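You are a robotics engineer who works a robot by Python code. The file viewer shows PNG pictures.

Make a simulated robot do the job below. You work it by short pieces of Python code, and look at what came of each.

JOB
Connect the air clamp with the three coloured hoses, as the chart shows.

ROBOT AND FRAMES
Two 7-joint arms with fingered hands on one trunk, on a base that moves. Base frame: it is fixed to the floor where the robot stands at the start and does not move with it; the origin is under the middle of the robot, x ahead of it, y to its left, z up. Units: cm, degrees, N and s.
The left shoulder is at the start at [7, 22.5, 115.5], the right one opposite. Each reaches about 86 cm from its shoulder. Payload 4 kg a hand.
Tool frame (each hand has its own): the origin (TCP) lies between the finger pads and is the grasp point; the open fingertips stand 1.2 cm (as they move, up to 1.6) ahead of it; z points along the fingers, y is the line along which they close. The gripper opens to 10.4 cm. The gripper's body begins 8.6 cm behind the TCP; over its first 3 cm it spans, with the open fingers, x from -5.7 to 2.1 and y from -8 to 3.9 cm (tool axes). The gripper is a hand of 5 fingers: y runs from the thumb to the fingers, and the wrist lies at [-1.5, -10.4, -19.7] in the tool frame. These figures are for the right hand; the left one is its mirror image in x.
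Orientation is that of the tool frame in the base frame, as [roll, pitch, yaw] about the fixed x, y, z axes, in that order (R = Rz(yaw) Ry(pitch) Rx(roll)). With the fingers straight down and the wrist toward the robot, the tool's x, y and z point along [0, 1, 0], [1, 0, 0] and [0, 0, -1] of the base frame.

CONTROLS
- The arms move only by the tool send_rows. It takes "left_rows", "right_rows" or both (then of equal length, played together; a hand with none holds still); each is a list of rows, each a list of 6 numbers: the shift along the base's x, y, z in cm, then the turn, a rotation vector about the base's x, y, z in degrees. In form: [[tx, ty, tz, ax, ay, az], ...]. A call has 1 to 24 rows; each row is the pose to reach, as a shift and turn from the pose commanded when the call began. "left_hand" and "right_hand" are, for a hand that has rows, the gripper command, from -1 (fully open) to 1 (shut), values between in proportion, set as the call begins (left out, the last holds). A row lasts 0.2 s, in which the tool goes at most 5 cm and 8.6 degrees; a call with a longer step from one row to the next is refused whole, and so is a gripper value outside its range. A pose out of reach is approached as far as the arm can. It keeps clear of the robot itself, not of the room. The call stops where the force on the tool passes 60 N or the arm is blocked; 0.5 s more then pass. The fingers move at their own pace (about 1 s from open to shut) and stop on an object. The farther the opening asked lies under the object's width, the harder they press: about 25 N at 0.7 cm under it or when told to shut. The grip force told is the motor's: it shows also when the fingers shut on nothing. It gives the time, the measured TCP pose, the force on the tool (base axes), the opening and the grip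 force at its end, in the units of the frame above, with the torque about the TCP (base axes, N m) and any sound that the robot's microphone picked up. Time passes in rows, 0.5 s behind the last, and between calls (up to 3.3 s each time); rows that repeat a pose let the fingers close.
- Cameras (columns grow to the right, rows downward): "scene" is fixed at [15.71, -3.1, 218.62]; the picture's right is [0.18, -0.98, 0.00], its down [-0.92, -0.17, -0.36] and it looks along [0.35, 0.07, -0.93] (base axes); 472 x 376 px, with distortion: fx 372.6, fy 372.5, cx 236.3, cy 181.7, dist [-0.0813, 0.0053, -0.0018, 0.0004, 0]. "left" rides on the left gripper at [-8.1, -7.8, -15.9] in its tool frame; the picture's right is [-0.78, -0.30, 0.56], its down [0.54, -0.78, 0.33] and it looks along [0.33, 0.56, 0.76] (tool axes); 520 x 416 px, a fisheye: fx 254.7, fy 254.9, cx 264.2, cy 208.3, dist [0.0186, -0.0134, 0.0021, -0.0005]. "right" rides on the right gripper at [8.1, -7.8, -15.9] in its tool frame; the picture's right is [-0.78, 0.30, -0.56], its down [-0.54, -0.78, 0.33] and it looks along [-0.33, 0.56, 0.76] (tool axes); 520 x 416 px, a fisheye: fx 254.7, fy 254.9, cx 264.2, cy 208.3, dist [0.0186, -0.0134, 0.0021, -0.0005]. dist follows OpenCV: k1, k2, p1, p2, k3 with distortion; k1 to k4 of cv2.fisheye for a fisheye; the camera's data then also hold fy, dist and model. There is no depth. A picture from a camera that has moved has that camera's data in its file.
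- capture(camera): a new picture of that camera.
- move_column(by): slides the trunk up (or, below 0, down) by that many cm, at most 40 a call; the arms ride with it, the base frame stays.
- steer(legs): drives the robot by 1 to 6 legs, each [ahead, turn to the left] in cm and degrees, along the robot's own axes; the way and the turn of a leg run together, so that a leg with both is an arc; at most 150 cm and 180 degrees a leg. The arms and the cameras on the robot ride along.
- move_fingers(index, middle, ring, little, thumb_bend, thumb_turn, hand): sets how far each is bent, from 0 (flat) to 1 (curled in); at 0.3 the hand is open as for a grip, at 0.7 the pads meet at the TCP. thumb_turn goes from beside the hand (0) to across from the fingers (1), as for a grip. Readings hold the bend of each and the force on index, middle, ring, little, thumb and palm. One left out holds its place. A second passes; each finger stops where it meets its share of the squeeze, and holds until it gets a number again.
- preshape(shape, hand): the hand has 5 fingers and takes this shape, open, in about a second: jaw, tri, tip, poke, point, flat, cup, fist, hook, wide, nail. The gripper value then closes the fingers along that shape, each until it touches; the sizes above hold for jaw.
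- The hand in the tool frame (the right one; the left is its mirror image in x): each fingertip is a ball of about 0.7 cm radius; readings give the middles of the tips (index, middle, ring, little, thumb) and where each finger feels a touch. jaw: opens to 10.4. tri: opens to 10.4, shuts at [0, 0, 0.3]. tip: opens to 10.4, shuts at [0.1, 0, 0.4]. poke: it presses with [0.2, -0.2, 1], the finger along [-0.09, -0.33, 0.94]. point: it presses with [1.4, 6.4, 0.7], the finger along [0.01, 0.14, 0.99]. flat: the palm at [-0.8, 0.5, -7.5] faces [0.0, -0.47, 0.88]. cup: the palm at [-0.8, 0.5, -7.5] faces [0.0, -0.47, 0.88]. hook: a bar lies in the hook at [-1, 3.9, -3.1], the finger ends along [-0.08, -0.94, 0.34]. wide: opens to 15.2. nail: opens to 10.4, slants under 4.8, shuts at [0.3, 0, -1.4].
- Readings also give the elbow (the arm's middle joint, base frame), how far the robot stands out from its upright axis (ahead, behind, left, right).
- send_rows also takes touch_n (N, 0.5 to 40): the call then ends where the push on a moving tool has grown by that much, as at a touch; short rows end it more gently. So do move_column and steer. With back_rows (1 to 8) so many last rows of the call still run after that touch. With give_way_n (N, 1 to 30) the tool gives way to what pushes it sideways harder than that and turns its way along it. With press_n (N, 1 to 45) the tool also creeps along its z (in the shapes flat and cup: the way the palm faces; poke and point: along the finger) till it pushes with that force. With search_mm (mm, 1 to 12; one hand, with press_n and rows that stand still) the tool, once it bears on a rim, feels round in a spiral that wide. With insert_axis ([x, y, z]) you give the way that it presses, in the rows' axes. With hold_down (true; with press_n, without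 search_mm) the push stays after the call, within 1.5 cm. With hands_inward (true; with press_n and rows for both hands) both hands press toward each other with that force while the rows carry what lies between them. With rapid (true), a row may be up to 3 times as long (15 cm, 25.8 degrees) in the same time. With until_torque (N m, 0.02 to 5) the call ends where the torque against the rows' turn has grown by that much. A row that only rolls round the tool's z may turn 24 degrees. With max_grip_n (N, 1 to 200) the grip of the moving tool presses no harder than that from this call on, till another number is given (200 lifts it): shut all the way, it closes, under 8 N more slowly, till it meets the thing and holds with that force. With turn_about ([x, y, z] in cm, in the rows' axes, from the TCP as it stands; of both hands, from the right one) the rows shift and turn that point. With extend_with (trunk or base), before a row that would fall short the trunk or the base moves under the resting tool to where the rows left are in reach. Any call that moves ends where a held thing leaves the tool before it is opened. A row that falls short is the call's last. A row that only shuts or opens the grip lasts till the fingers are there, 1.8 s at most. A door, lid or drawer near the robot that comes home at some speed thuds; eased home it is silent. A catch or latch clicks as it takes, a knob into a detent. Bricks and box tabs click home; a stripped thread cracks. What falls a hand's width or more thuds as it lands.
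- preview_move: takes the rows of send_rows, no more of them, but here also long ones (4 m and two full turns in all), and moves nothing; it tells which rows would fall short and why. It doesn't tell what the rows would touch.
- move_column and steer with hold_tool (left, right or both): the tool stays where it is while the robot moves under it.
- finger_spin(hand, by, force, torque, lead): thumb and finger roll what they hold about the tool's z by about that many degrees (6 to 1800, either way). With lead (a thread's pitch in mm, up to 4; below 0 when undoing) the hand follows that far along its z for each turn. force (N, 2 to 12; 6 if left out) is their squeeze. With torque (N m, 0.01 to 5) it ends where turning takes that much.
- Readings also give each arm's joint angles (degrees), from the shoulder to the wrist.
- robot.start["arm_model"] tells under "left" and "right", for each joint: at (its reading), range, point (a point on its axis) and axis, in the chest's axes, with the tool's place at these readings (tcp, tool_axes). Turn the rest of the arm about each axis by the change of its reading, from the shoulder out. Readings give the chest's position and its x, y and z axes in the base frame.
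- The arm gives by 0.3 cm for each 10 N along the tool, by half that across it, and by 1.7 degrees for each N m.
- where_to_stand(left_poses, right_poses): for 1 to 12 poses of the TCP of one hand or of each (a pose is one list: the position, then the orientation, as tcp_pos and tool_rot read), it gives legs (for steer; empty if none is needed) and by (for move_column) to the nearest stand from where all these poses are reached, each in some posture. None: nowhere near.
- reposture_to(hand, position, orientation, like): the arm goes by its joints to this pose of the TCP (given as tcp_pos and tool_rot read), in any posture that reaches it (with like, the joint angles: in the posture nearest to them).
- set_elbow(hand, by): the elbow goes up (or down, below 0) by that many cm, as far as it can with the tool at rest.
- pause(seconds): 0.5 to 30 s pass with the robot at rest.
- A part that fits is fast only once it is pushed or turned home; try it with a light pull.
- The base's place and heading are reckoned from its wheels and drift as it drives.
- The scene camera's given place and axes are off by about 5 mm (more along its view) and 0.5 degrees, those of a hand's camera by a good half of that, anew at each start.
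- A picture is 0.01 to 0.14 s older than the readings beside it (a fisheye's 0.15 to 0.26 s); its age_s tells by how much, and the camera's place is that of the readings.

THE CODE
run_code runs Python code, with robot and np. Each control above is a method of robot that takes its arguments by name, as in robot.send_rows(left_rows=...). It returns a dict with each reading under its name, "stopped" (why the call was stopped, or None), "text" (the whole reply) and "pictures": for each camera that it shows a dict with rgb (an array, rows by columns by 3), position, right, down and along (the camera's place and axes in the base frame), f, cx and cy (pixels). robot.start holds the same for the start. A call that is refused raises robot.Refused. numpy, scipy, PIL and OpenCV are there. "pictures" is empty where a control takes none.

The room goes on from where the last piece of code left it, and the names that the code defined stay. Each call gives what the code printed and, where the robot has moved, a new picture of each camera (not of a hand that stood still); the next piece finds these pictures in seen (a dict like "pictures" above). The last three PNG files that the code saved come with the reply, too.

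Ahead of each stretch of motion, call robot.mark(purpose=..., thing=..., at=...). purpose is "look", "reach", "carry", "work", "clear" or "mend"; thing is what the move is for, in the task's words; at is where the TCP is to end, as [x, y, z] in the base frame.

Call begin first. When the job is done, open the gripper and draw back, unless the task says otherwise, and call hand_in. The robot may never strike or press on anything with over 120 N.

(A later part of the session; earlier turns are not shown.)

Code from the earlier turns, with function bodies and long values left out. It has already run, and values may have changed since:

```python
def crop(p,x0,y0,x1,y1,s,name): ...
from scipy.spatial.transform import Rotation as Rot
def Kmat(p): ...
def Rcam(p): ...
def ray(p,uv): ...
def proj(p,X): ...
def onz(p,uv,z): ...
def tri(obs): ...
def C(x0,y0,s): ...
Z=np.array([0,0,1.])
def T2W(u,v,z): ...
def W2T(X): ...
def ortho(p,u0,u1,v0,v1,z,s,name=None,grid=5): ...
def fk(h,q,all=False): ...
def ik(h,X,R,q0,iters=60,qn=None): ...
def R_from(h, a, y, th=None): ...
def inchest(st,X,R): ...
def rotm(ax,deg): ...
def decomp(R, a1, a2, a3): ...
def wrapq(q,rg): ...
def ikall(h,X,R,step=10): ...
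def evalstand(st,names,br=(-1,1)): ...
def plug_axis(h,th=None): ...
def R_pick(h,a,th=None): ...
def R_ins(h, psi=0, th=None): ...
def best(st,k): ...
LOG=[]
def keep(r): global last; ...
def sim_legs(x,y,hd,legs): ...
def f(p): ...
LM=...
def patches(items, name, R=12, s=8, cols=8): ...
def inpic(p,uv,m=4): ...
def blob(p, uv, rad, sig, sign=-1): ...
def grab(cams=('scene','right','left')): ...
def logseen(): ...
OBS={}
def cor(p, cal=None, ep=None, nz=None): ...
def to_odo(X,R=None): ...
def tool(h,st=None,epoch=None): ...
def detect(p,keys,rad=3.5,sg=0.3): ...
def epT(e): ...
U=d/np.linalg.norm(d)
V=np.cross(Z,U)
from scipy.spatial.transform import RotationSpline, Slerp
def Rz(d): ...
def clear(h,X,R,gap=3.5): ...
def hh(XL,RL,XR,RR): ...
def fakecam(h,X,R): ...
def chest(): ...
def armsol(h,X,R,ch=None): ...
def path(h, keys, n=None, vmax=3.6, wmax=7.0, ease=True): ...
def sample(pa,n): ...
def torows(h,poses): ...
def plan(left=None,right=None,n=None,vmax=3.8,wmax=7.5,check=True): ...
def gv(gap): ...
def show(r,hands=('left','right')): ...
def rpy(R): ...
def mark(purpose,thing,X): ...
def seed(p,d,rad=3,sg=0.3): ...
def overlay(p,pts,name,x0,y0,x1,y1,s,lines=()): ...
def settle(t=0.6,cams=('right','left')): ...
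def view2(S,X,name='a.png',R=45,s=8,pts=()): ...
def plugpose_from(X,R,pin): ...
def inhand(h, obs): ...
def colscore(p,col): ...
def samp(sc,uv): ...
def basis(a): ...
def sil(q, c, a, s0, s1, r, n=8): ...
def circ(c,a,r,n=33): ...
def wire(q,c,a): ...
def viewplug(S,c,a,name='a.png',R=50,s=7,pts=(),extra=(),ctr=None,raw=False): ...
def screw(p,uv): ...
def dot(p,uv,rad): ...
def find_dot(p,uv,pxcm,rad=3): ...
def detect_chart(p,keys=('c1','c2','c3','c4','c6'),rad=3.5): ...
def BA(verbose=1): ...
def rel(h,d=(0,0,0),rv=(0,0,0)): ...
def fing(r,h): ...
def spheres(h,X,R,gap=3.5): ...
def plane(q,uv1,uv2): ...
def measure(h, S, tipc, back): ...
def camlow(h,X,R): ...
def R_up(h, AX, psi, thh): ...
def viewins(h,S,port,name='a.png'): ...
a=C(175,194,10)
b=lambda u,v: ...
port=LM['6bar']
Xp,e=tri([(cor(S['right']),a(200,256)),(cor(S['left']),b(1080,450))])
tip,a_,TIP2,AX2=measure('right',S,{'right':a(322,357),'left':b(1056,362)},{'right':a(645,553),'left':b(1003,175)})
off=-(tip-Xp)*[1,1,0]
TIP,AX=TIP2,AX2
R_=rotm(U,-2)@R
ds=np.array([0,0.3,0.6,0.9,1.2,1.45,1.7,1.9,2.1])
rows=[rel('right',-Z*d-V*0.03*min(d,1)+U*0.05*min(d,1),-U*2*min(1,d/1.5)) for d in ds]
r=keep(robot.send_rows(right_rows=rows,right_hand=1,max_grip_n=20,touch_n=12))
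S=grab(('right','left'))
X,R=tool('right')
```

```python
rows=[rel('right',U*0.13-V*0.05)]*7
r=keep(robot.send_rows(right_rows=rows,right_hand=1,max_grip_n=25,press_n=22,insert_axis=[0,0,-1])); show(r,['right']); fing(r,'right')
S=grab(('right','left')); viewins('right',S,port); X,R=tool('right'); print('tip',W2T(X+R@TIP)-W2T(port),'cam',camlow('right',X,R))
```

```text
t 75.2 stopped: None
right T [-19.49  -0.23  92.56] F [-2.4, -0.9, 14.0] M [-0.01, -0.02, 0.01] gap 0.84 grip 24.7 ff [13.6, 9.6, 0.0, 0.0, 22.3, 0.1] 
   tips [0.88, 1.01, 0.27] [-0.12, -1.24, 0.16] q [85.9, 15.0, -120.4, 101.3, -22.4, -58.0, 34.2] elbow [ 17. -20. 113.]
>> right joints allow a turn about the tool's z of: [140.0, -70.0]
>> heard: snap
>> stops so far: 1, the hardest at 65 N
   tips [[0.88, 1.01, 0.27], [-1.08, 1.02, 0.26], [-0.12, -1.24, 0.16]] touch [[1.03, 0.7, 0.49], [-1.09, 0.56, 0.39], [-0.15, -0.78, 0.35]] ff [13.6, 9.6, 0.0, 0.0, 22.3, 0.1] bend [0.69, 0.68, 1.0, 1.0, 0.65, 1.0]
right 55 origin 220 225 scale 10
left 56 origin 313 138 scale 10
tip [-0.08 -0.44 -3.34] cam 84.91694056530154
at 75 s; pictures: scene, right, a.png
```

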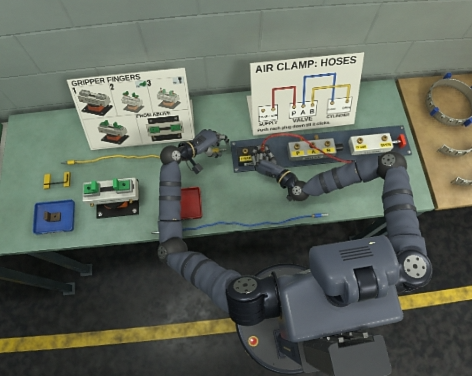

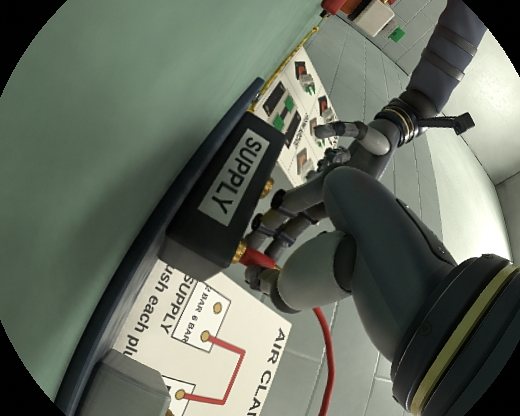

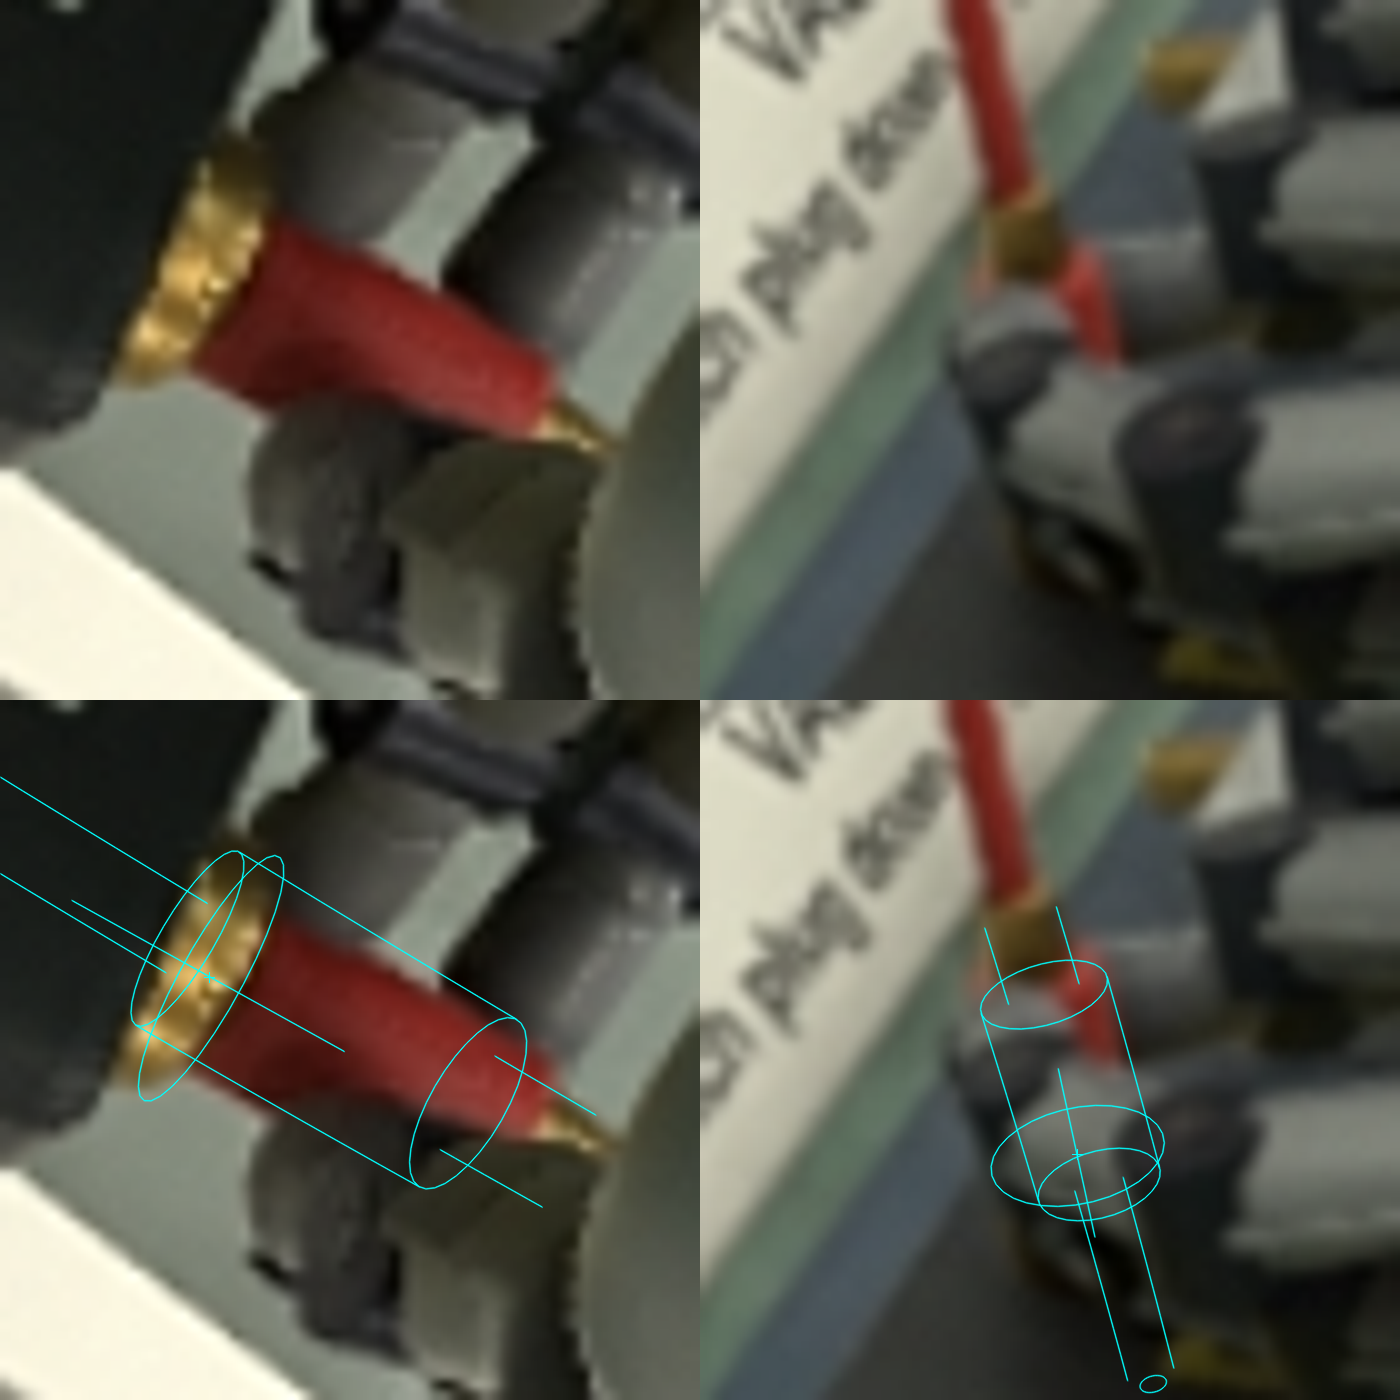

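```python
mark('work','light pull on the red plug in 6 BAR',tool('right')[0]+Z*0.6)
r=keep(robot.send_rows(right_rows=[rel('right',Z*d) for d in (0.25,0.45,0.6,0.7,0.7,0.7)])); show(r,['right']); fing(r,'right'); print(r.get('right_mean force'))
S=grab(('right','left')); viewins('right',S,port); X,R=tool('right'); print('tip',W2T(X+R@TIP)-W2T(port),'cam',camlow('right',X,R))
crop(robot.capture(camera='scene')['pictures']['scene'],220,110,430,240,6,'b.png')
```

```text
t 76.5 stopped: None
right T [-19.5   -0.25  92.59] F [-1.7, -2.6, 4.9] M [-0.05, -0.02, -0.03] gap 0.82 grip 24.7 ff [11.5, 9.5, 0.0, 0.0, 22.0, 0.0] 
   tips [0.88, 1.01, 0.27] [0.03, -1.17, 0.23] q [86.5, 15.1, -120.2, 101.8, -20.9, -57.6, 33.5] elbow [ 17. -20. 113.]
>> right joints allow a turn about the tool's z of: [140.0, -70.0]
>> stops so far: 1, the hardest at 65 N
   tips [[0.88, 1.01, 0.27], [-0.89, 1.01, 0.25], [0.03, -1.17, 0.23]] touch [[1.01, 0.62, 0.5], [-0.95, 0.57, 0.39], [0.03, -0.78, 0.39]] ff [11.5, 9.5, 0.0, 0.0, 22.0, 0.0] bend [0.68, 0.68, 1.0, 1.0, 0.65, 1.0]
[-1.84, -1.8, 4.79]
right 57 origin 220 223 scale 10
left 58 origin 313 138 scale 10
tip [-0.06 -0.52 -3.31] cam 85.24830935097255
at 77 s; pictures: scene, a.png, b.png
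```

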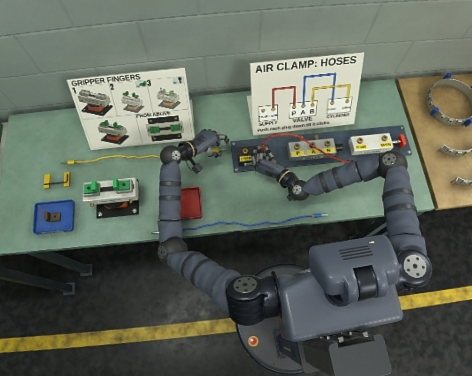

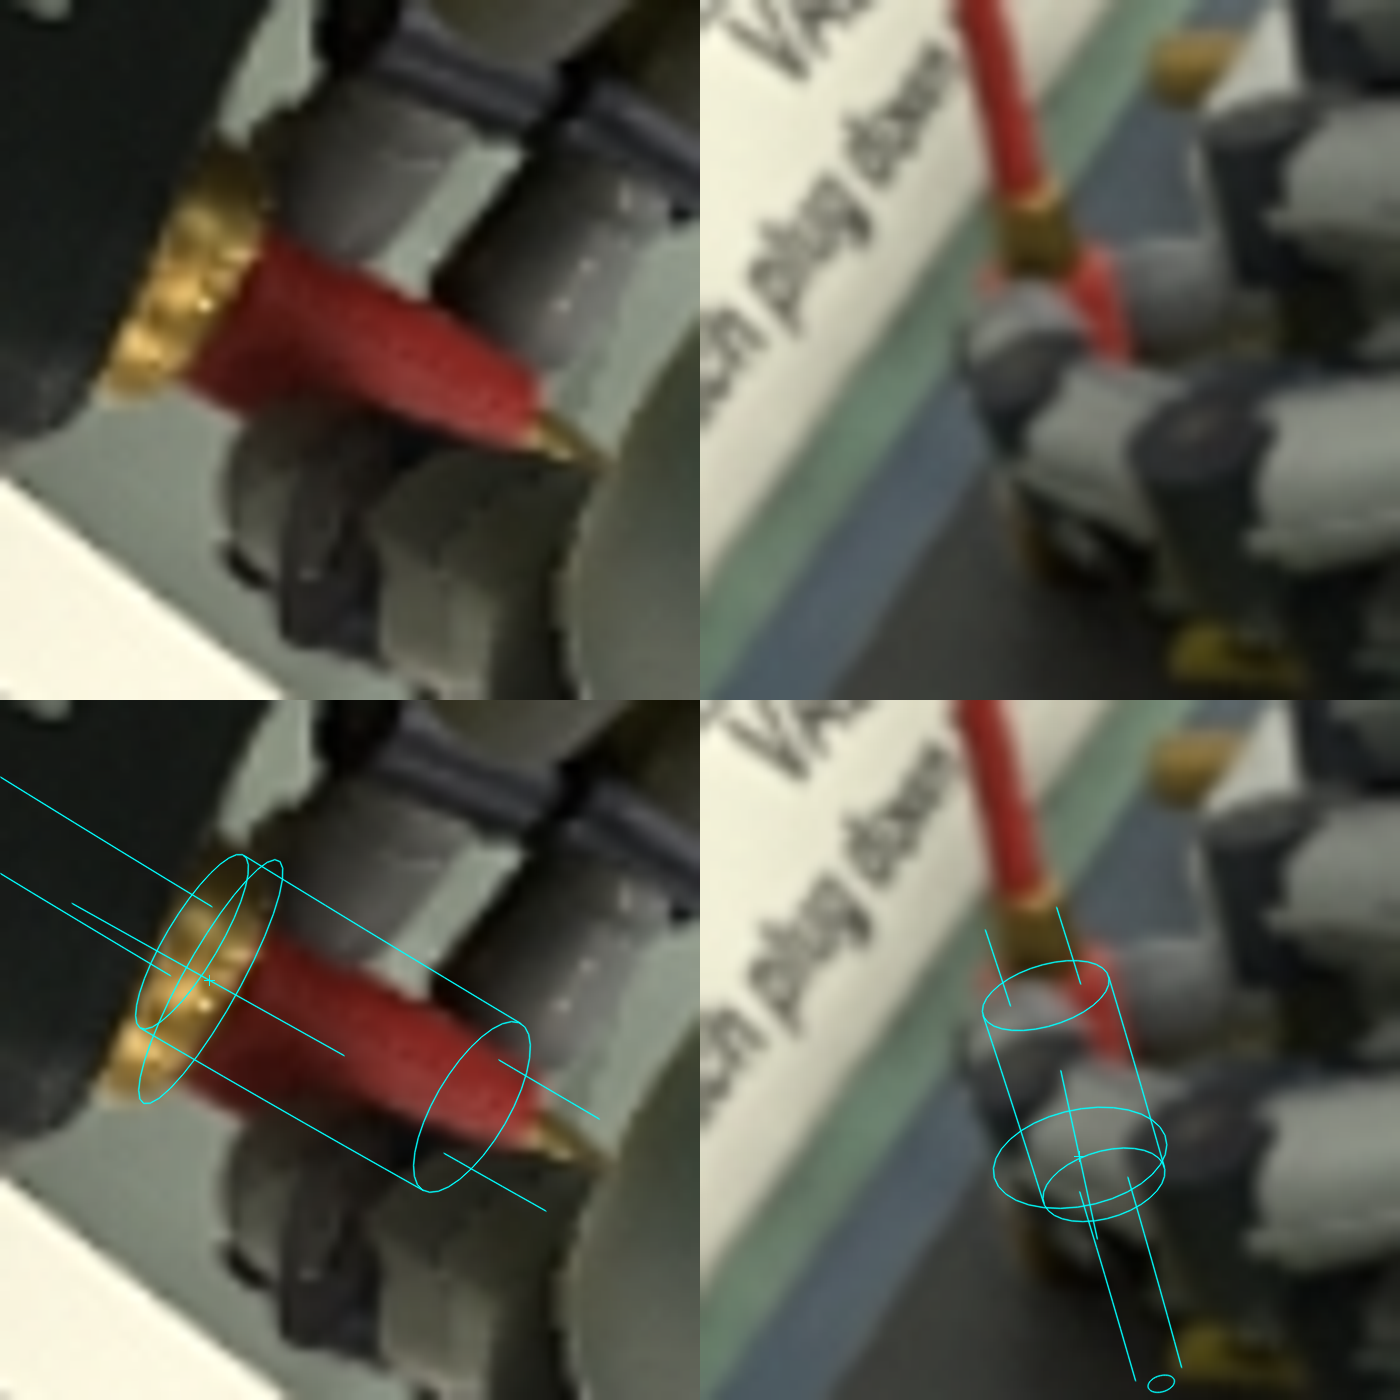

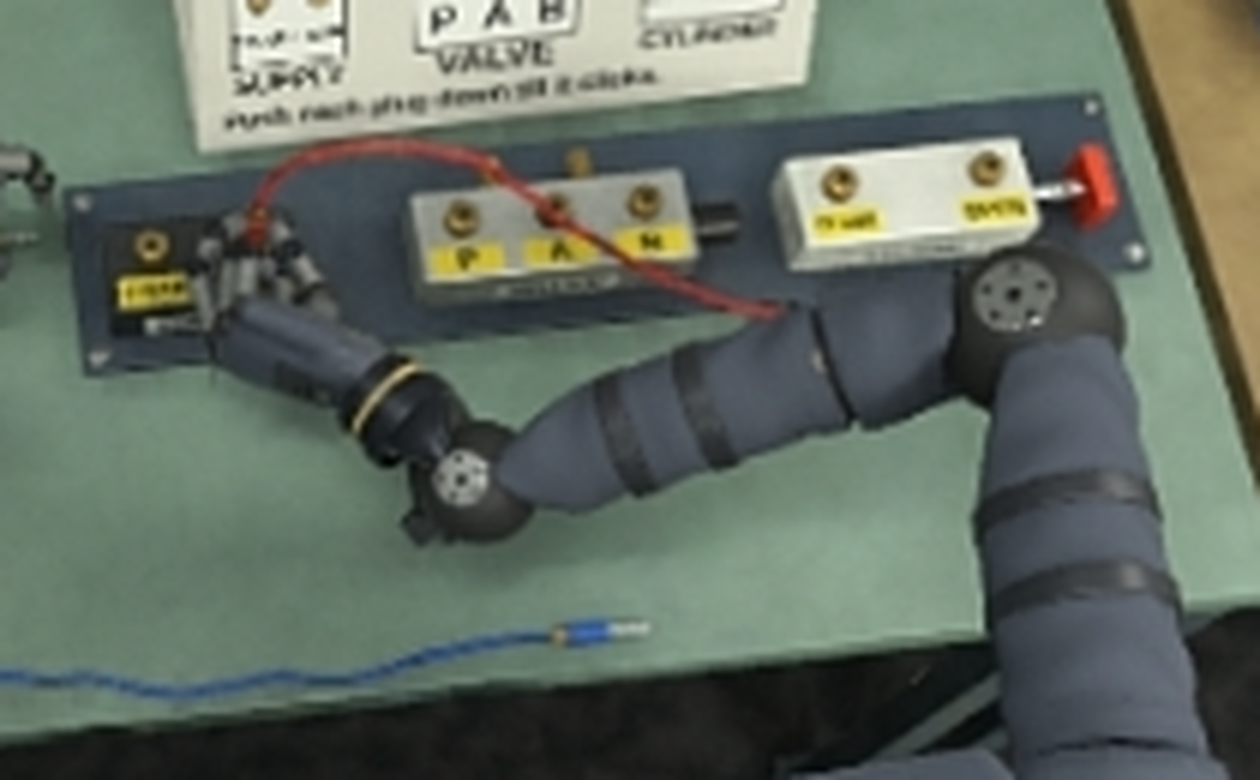

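```python
r=keep(robot.send_rows(right_rows=[rel('right',Z*d-V*0.05) for d in (0.3,0.55,0.75,0.75,0.75,0.75)])); show(r,['right']); fing(r,'right'); print(r.get('right_mean force'))
S=grab(('right','left')); viewins('right',S,port); X,R=tool('right'); print('tip',W2T(X+R@TIP)-W2T(port),'cam',camlow('right',X,R))
```

```text
t 78.2 stopped: None
right T [-19.42  -0.38  92.91] F [-5.3, -1.5, -3.9] M [-0.05, 0.04, -0.02] gap 0.76 grip 4.9 ff [6.2, 4.8, 0.1, 0.0, 10.8, 0.1] 
   tips [0.88, 1.01, 0.27] [0.4, -1.21, 0.25] q [87.1, 15.5, -119.9, 102.7, -19.9, -57.3, 33.0] elbow [ 17. -20. 113.]
>> right joints allow a turn about the tool's z of: [140.0, -70.0]
>> stops so far: 1, the hardest at 65 N
   tips [[0.88, 1.01, 0.27], [-0.86, 1.06, 0.33], [0.4, -1.21, 0.25]] touch [[0.89, 0.65, 0.66], [-0.76, 0.58, 0.51], [0.39, -0.79, 0.47]] ff [6.2, 4.8, 0.1, 0.0, 10.8, 0.1] bend [0.69, 0.68, 1.0, 1.0, 0.66, 1.0]
[-4.68, -1.76, -3.66]
right 59 origin 217 222 scale 10
left 60 origin 313 138 scale 10
tip [ 0.03 -0.69 -2.98] cam 85.78102359725695
at 78 s; pictures: scene, right, a.png
```

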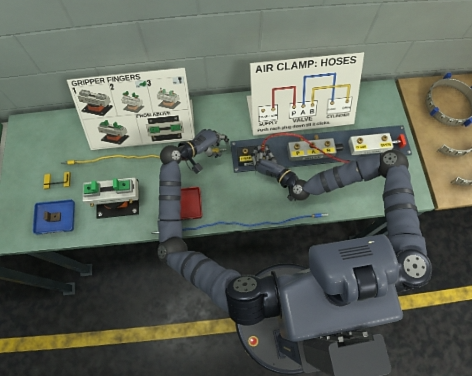

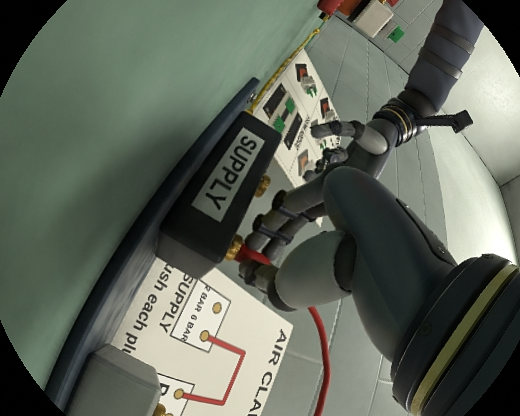

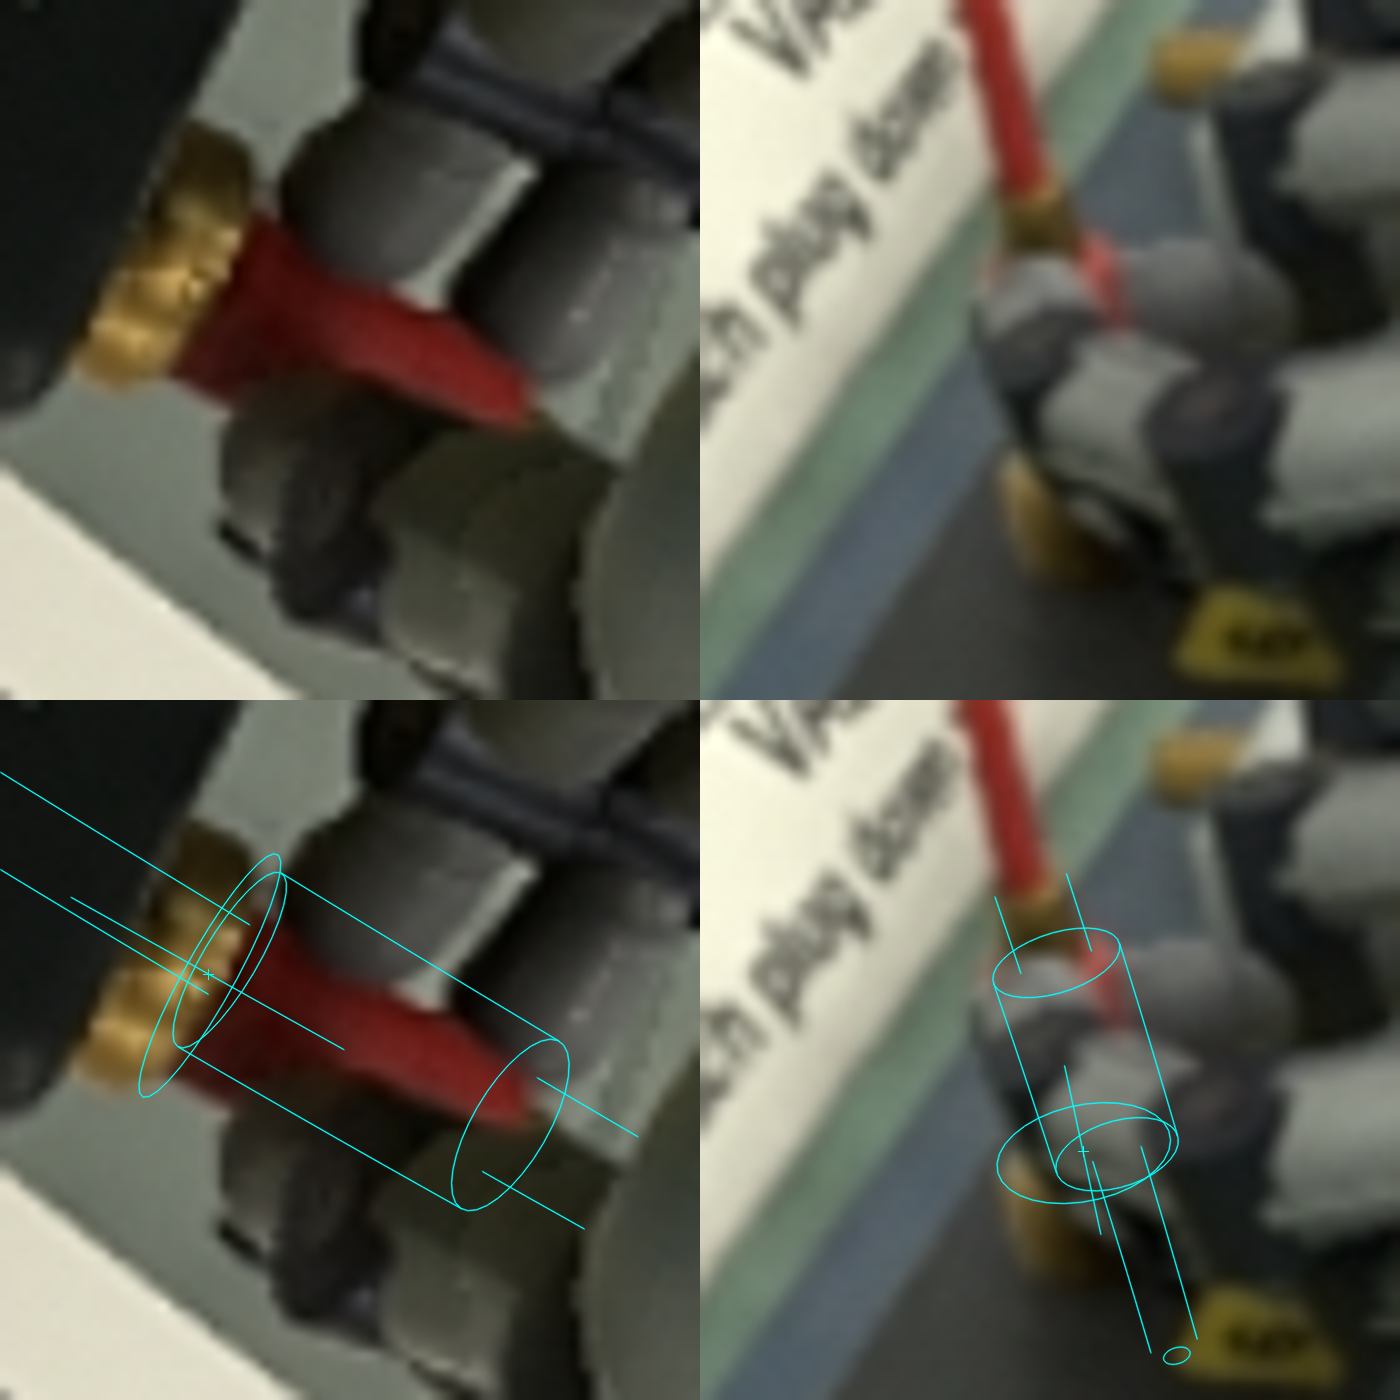

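```python
X,R=tool('right')
mark('clear','red plug in 6 BAR',X-V*6+Z*4)
r=keep(robot.send_rows(right_rows=[rel('right',-Z*0.1)],right_hand=gv(3.0),max_grip_n=200)); show(r,['right'])
X,R=tool('right')
r=keep(robot.send_rows(**plan(right=[(X-V*3+Z*1.0,R),(X-V*8+Z*5+U*2,R)],vmax=3))); show(r,['right'])
S=settle(0.5,('scene','right','left'))
crop(S['left'],320,40,520,220,6,'a.png'); crop(S['scene'],220,110,430,240,6,'b.png')
```

```text
t 78.9 stopped: None
right T [-19.26  -0.09  93.07] F [-1.0, -0.1, 1.0] M [-0.03, 0.0, 0.0] gap 1.35 grip 0.1 ff [0.4, 0.0, 0.1, 0.1, 0.1, 0.0] 
   tips [0.91, 1.41, 0.38] [0.5, -1.55, 0.31] q [87.0, 15.7, -119.8, 102.5, -20.3, -57.3, 33.1] elbow [ 17. -20. 113.]
>> right joints allow a turn about the tool's z of: [140.0, -70.0]
>> stops so far: 1, the hardest at 65 N
right clear {'table': (1.0, 14), 'plate': (5.6, 0), 'supply': (1.3, 0)}
n 5 hand-hand 8.6
t 80.4 stopped: None
right T [-17.44  -8.16  98.17] F [-0.1, 0.3, 0.0] M [-0.02, 0.06, 0.0] gap 3.17 grip 0.1 ff [0.0, 0.0, 0.0, 0.0, 0.1, 0.1] 
   tips [0.81, 2.24, 0.43] [0.06, -2.26, 0.22] q [92.8, 19.1, -118.8, 123.1, -13.6, -71.1, 27.0] elbow [ 19. -20. 116.]
>> right joints allow a turn about the tool's z of: [160.0, -90.0]
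>> stops so far: 1, the hardest at 65 N
at 81 s; pictures: scene, right, a.png, b.png
```

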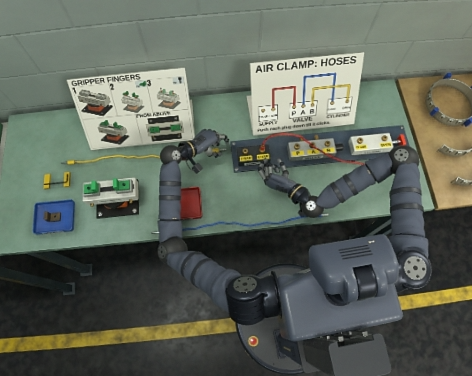

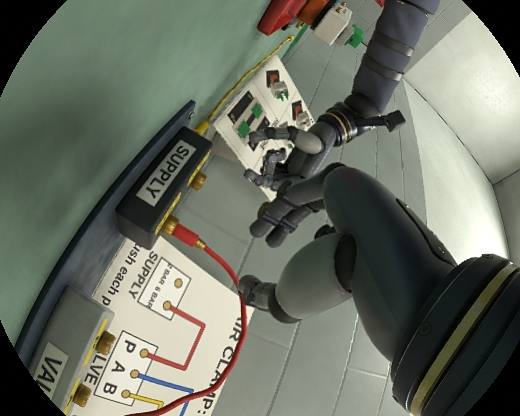

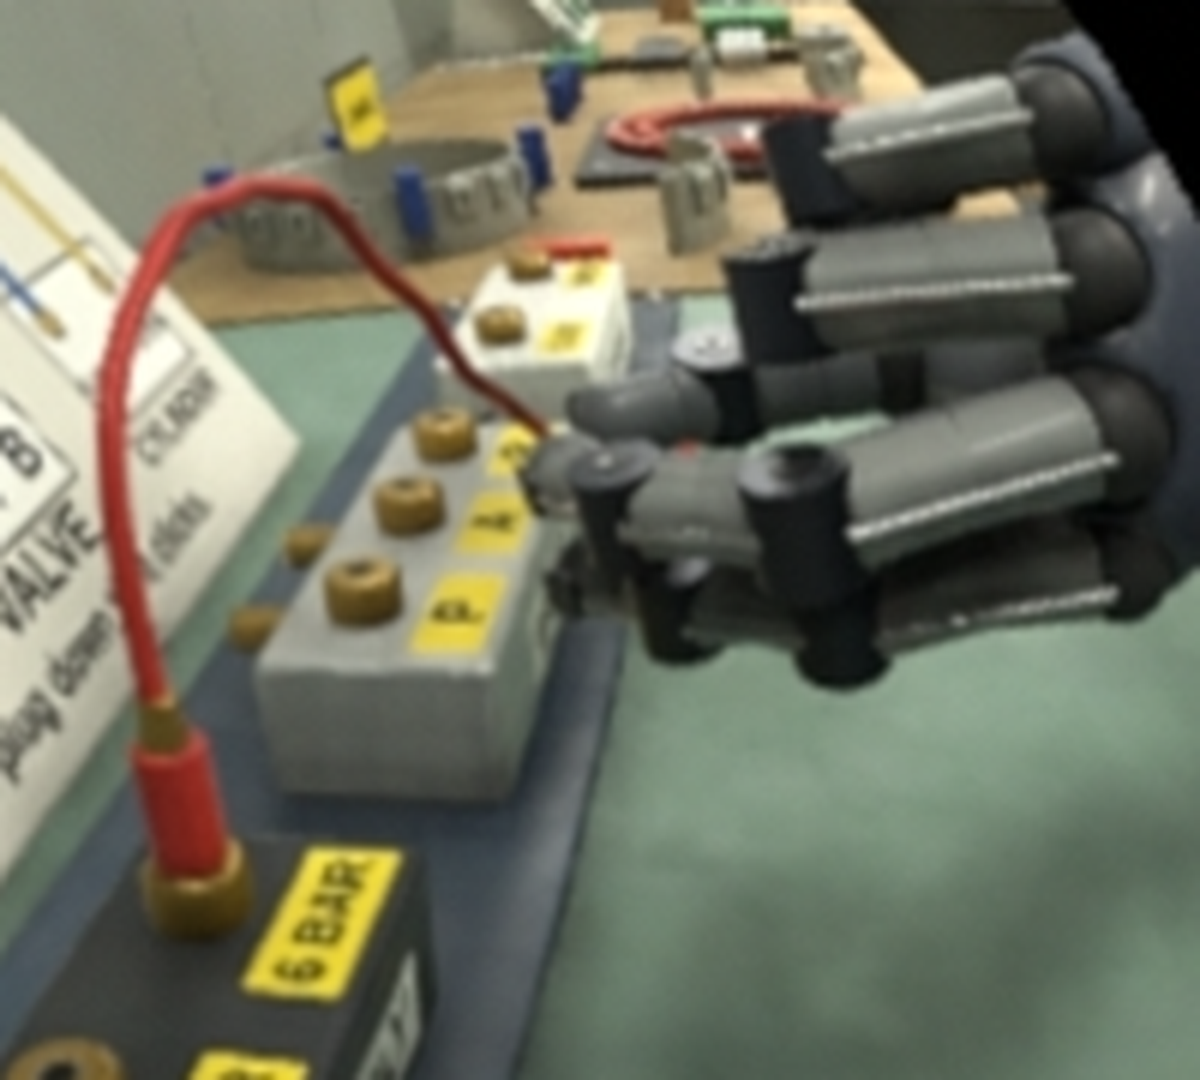

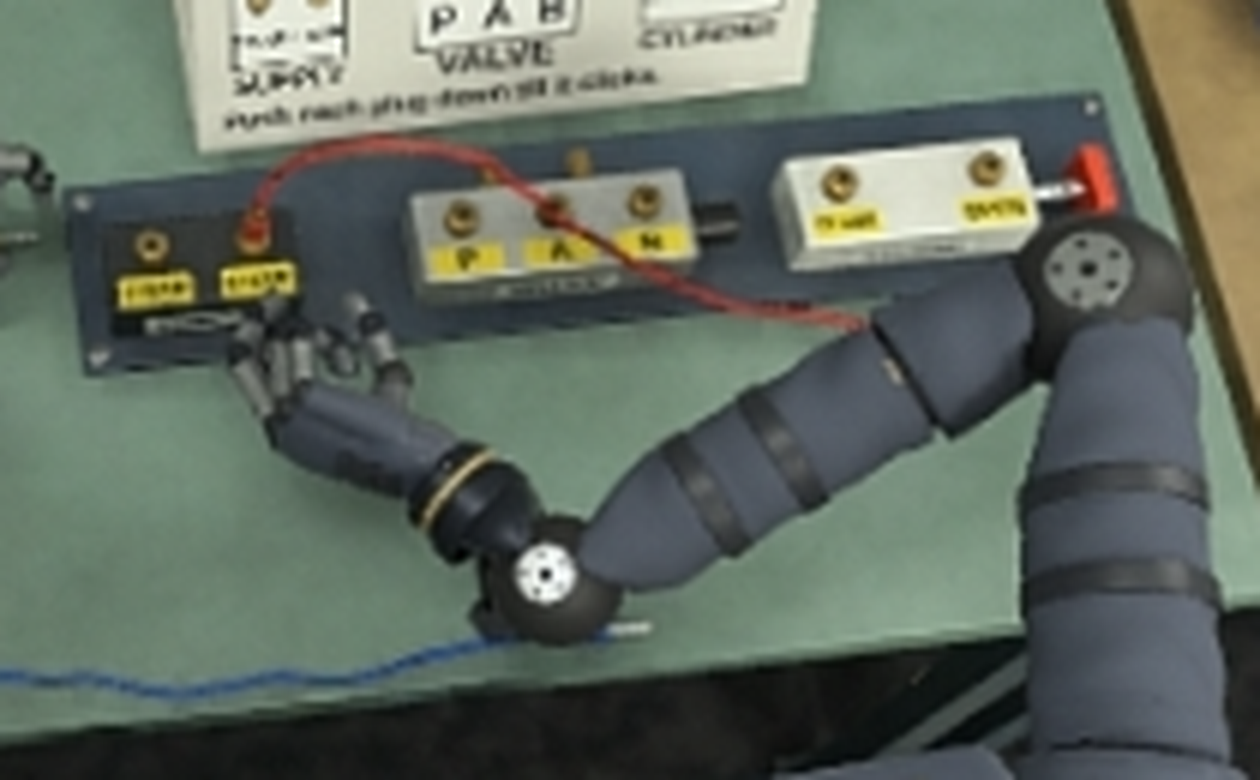

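```python
print(W2T(onz(cor(LOG[48]),(445.4,105.3),85.8)),W2T(onz(cor(LOG[48]),(438,116),85.4)))
ortho(cor(S['scene']),0,44,-20,5,85.75,24,'a.png')
plug=T2W(25,-10.5,85.8); aR=U*1-V*0.1; aR/=np.linalg.norm(aR)
Rg=R_pick('right',aR,85); Xg=plug-Rg@np.array([0.3,-0.05,0.42])
print(armsol('right',Xg,Rg),clear('right',Xg,Rg))
c_,Rb=chest()
for s in ikall('right',Rb.T@(Xg-c_),Rb.T@Rg,15):
    if s[0]>0: print(int(s[0]),s[1].round(),W2T(Rb@s[2]+c_).round())
X,R=tool('right'); sl=Slerp([0,1],Rot.from_matrix([R,Rg]))
rows=plan(right=[(T2W(2,-13,100),sl(0.45).as_matrix()),(Xg+Z*9-U*4,sl(0.92).as_matrix()),(Xg+Z*6,Rg)])
print(robot.preview_move(**rows)['text'])
```

```text
[24.17 -9.46 85.8 ] [17.51 -7.65 85.4 ]
(17, array([ 100.,   43., -128.,   72.,  123.,  -98., -150.]), array([ 34., -26., 120.]), array([ 23.,   0., 106.])) {'table': (np.float64(-0.0), 1), 'plate': (np.float64(1.1), 7), 'cyl': (np.float64(1.2), 9)}
11 [  94.   46. -115.   72.  116. -103. -147.] [ 35. -26. 117.]
11 [  94.   46. -115.   72.  -64.  103.   33.] [ 35. -26. 117.]
3 [  81.   49.  -94.   72.  105. -112. -144.] [ 36. -27. 112.]
3 [ 81.  49. -94.  72. -75. 112.  36.] [ 36. -27. 112.]
2 [  77.  -21.   87.   72. -108. -109.  136.] [ -0. -21. 109.]
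2 [ 77. -21.  87.  72.  72. 109. -44.] [ -0. -21. 109.]
2 [  86.  -20.  103.   72. -119. -101.  140.] [  0. -20. 113.]
2 [ 86. -20. 103.  72.  61. 101. -40.] [  0. -20. 113.]
5 [  95.  -17.  118.   72. -130.  -93.  145.] [  2. -20. 118.]
5 [ 95. -17. 118.  72.  50.  93. -35.] [  2. -20. 118.]
10 [ 102.  -12.  132.   72. -142.  -87.  151.] [  4. -20. 122.]
10 [102. -12. 132.  72.  38.  87. -29.] [  4. -20. 122.]
1 [ 108.   -6.  145.   72. -155.  -82.  159.] [  8. -20. 125.]
1 [108.  -6. 145.  72.  25.  82. -21.] [  8. -20. 125.]
12 [ 103.   41. -134.   72.  127.  -95. -152.] [ 33. -25. 121.]
12 [ 103.   41. -134.   72.  -53.   95.   28.] [ 33. -25. 121.]
right clear {'cyl': (3.8, 7), 'plate': (5.3, 7)}
n 17 hand-hand 15.3
every row is in reach
right fingertips at the last pose, as now bent (base frame): [[79.1, -47.8, 91.8], [78.7, -46.2, 91.7], [81.1, -43.4, 97.5], [81.0, -42.3, 98.0], [83.3, -46.0, 92.0]]
at 81 s; pictures: scene, a.png
```

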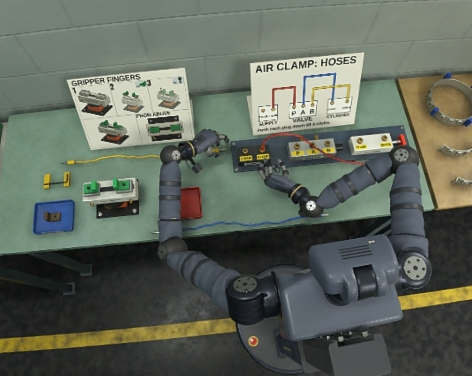

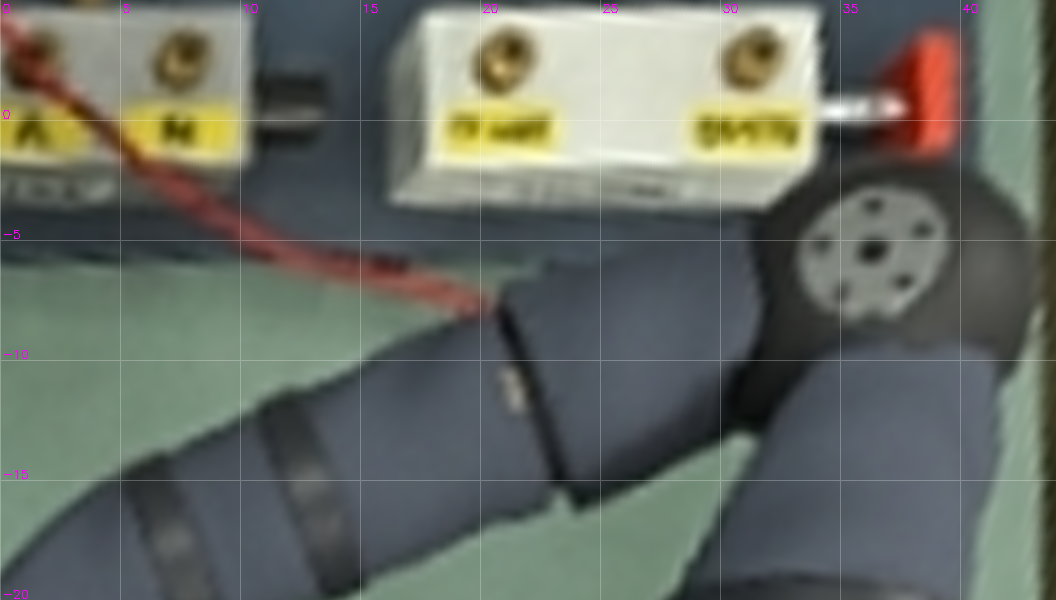

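```python
def hoseclear(h,rows_poses,pts):
    pts=np.array([T2W(*p) for p in pts]); d=np.concatenate([np.linspace(pts[i],pts[i+1],8) for i in range(len(pts)-1)])
    out=[]
    for X,R in rows_poses:
        c,r_=spheres(h,X,R); out.append((np.linalg.norm(c[:,None]-d[None],axis=2)-r_[:,None]).min()-0.3)
    return np.array(out).round(1)
plug=T2W(26,-9.8,85.8); aR=U*1-V*0.22; aR/=np.linalg.norm(aR)
Rg=R_pick('right',aR,85); Xg=plug-Rg@np.array([0.3,-0.05,0.42])
X,R=tool('right'); sl=Slerp([0,1],Rot.from_matrix([R,Rg]))
keys=[(T2W(3,-15,100),sl(0.42).as_matrix()),(Xg+Z*9-U*4-V*2.5,sl(0.9).as_matrix()),(Xg+Z*5.5-V*0.5,Rg)]
print(hoseclear('right',sample(path('right',keys),18),[(-19.4,0,94),(-17,0,101),(-10,0,104),(-3,-1,100),(4,-3,94),(10,-6,88),(18,-7.5,85.4)]))
rows=plan(right=keys)
pv=robot.preview_move(**rows)['text']; print(pv)
if 'fall short' not in pv:
    mark('reach','red hose, right plug',Xg)
    r=keep(robot.send_rows(**rows)); show(r,['right'])
    S=settle(0.8,('scene','right','left')); view2({'right':S['right']},plug,R=55,s=9)
```

```text
[ 7.2  8.4  8.8  9.   9.4 10.  10.8 11.6 12.  12.2 12.3 12.2 11.5 10.8 10.1  9.5  9.1  8.9]
right clear {'plate': (4.8, 7), 'cyl': (3.5, 8), 'table': (5.5, 1)}
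n 17 hand-hand 15.5
every row is in reach
right fingertips at the last pose, as now bent (base frame): [[79.5, -48.4, 91.3], [79.3, -46.8, 91.2], [82.0, -44.4, 97.0], [82.0, -43.2, 97.5], [83.9, -47.2, 91.5]]
t 85.5 stopped: None
right T [ 25.84 -10.4   91.92] F [0.5, -0.5, -0.8] M [-0.01, -0.02, 0.04] gap 3.17 grip 0.1 ff [0.0, 0.0, 0.1, 0.0, 0.1, 0.0] 
   tips [0.81, 2.24, 0.43] [0.06, -2.26, 0.22] q [105.5, 47.0, -126.0, 71.7, 125.5, -104.1, -145.0] elbow [ 34. -27. 121.]
>> right joints allow a turn about the tool's z of: [300.0, -40.0]
>> stops so far: 1, the hardest at 65 N
right 65 origin 171 220 scale 9
at 86 s; pictures: scene, right, a.png
```

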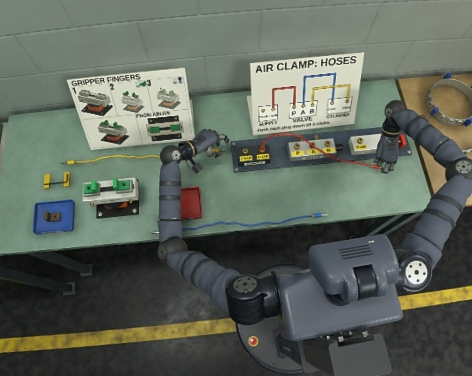

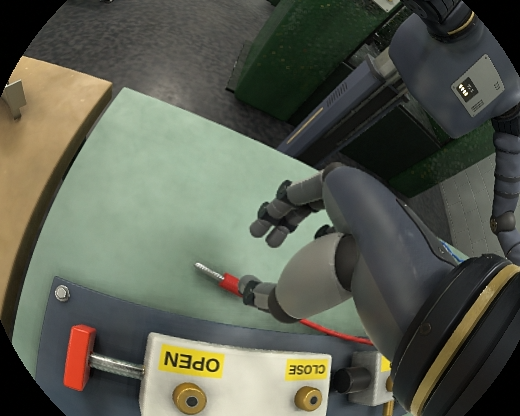

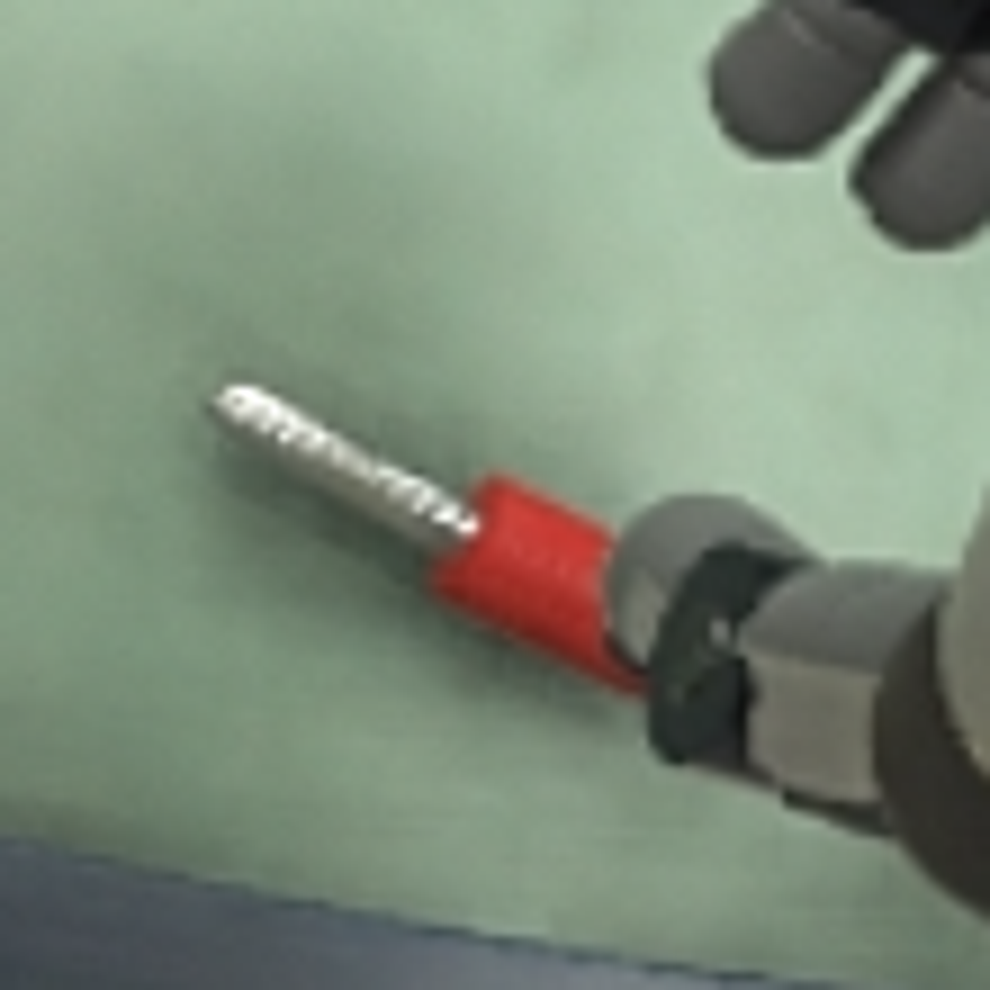

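```python
items=detect(S['right'],['open','close'],6)
m,v=blob(S['right'],(62,293),3,3.5,1); print(m,proj(cor(S['right']),LM['sFR'])); OBS[S['right']['id'],'sFR']=(np.array([62.0,293.0]),1.0)
BA(1); patches(items,'b.png',R=14,s=7,cols=2)
a=C(171,220,9); pr=cor(S['right'])
def lying(p,front,tipuv,z=85.8):
    q=cor(p); fr=onz(q,front,z); tp=onz(q,tipuv,z); a_=(tp-fr)/np.linalg.norm(tp-fr); c=fr-a_*1.3
    print('nipple %.2f'%np.linalg.norm(tp-fr),'centre',W2T(c),'dir',np.array([a_@U,a_@V])); return c,a_
plug,aR=lying(S['right'],a(461,528),a(214,394))
viewplug({'right':S['right']},plug,aR,R=40,s=10)
Rg=R_pick('right',aR,85); Xg=plug-Rg@np.array([0.25,-0.05,0.42]); print(clear('right',Xg,Rg,2.5),armsol('right',Xg,Rg))
```

```text
[ 60.38 291.88] [ 63.49 287.09]
ep [ 0.46 -0.45 -0.72]
49 right 5 rms 0.12 max 0.20 6bar [ 0.01  0.03  0.   -0.04 -0.    0.03]
50 left 6 rms 0.16 max 0.28 c3 [ 0.01 -0.   -0.   -0.01  0.   -0.01]
65 right 3 rms 0.07 max 0.12 sFR [ 0.01 -0.02  0.02  0.04  0.   -0.02]
nipple 2.92 centre [25.15 -9.24 85.8 ] dir [ 0.97 -0.24]
right 65 origin 182 238 scale 10
{'table': (np.float64(-0.0), 1), 'plate': (np.float64(0.3), 7), 'cyl': (np.float64(0.2), 9)} (15, array([  97.,   43., -125.,   65.,  125.,  -99., -147.]), array([ 33., -25., 119.]), array([ 24.,   2., 106.]))
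at 86 s; pictures: b.png, a.png
```

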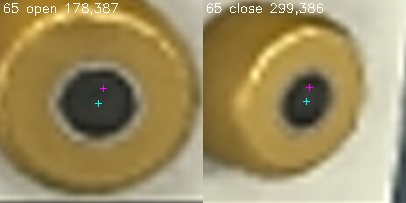

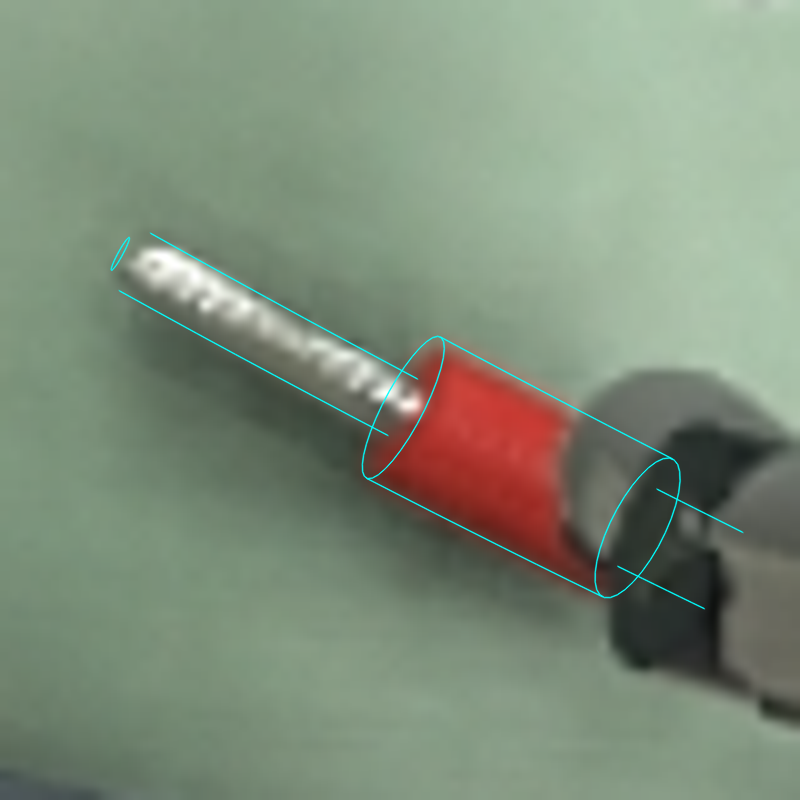

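```python
def descend(h,plug,a_,zs=(4,2.6,1.5,0.8,0.4,0.15,-0.05,-0.25),xo=0.22,gap=2.5):
    s=1 if h=='right' else -1
    Rg=R_pick(h,a_,85); Xg=plug-Rg@np.array([s*xo,-0.06,0.42])
    r=keep(robot.send_rows(**{h+'_rows':torows(h,[(Xg+Z*z,Rg) for z in zs]),h+'_hand':gv(gap)},touch_n=2.5)); show(r,[h]); fing(r,h)
    X,R=tool(h); print('plug in tool',R.T@(plug-X)); return r
mark('reach','red hose, right plug',Xg)
r=descend('right',plug,aR)
S=grab(('right',)); viewplug(S,plug,aR,raw=True,R=45,s=7)
```

```text
t 89.8 stopped: stopped in row 8 (right hand): the force on the tool changed by as much as was asked; the commanded pose now lies on the row's line, as far along as the tool got
right T [24.73 -9.28 86.26] F [-0.6, -0.5, 1.7] M [0.02, 0.02, -0.02] gap 2.47 grip 0.0 ff [0.1, 1.4, 0.1, 0.1, 0.0, 0.1] 
   tips [0.96, 1.91, 0.4] [0.0, -2.06, 0.35] q [98.2, 42.7, -126.1, 65.9, 125.6, -99.0, -147.1] elbow [ 32. -26. 118.]
>> right joints allow a turn about the tool's z of: [130.0, -40.0]
>> stops so far: 1, the hardest at 65 N
>> stopped in row 8 (right hand): the force on the tool changed by as much as was asked; the commanded pose now lies on the row's line, as far along as the tool got
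   tips [[0.96, 1.91, 0.4], [-0.94, 1.84, 0.38], [0.0, -2.06, 0.35]] touch [[-1.29, 1.76, 1.17]] ff [0.1, 1.4, 0.1, 0.1, 0.0, 0.1] bend [0.61, 0.61, 0.95, 0.96, 0.61, 1.0]
plug in tool [ 0.36 -0.13  0.49]
right 67 origin 192 204 scale 7
at 90 s; pictures: scene, right, a.png
```

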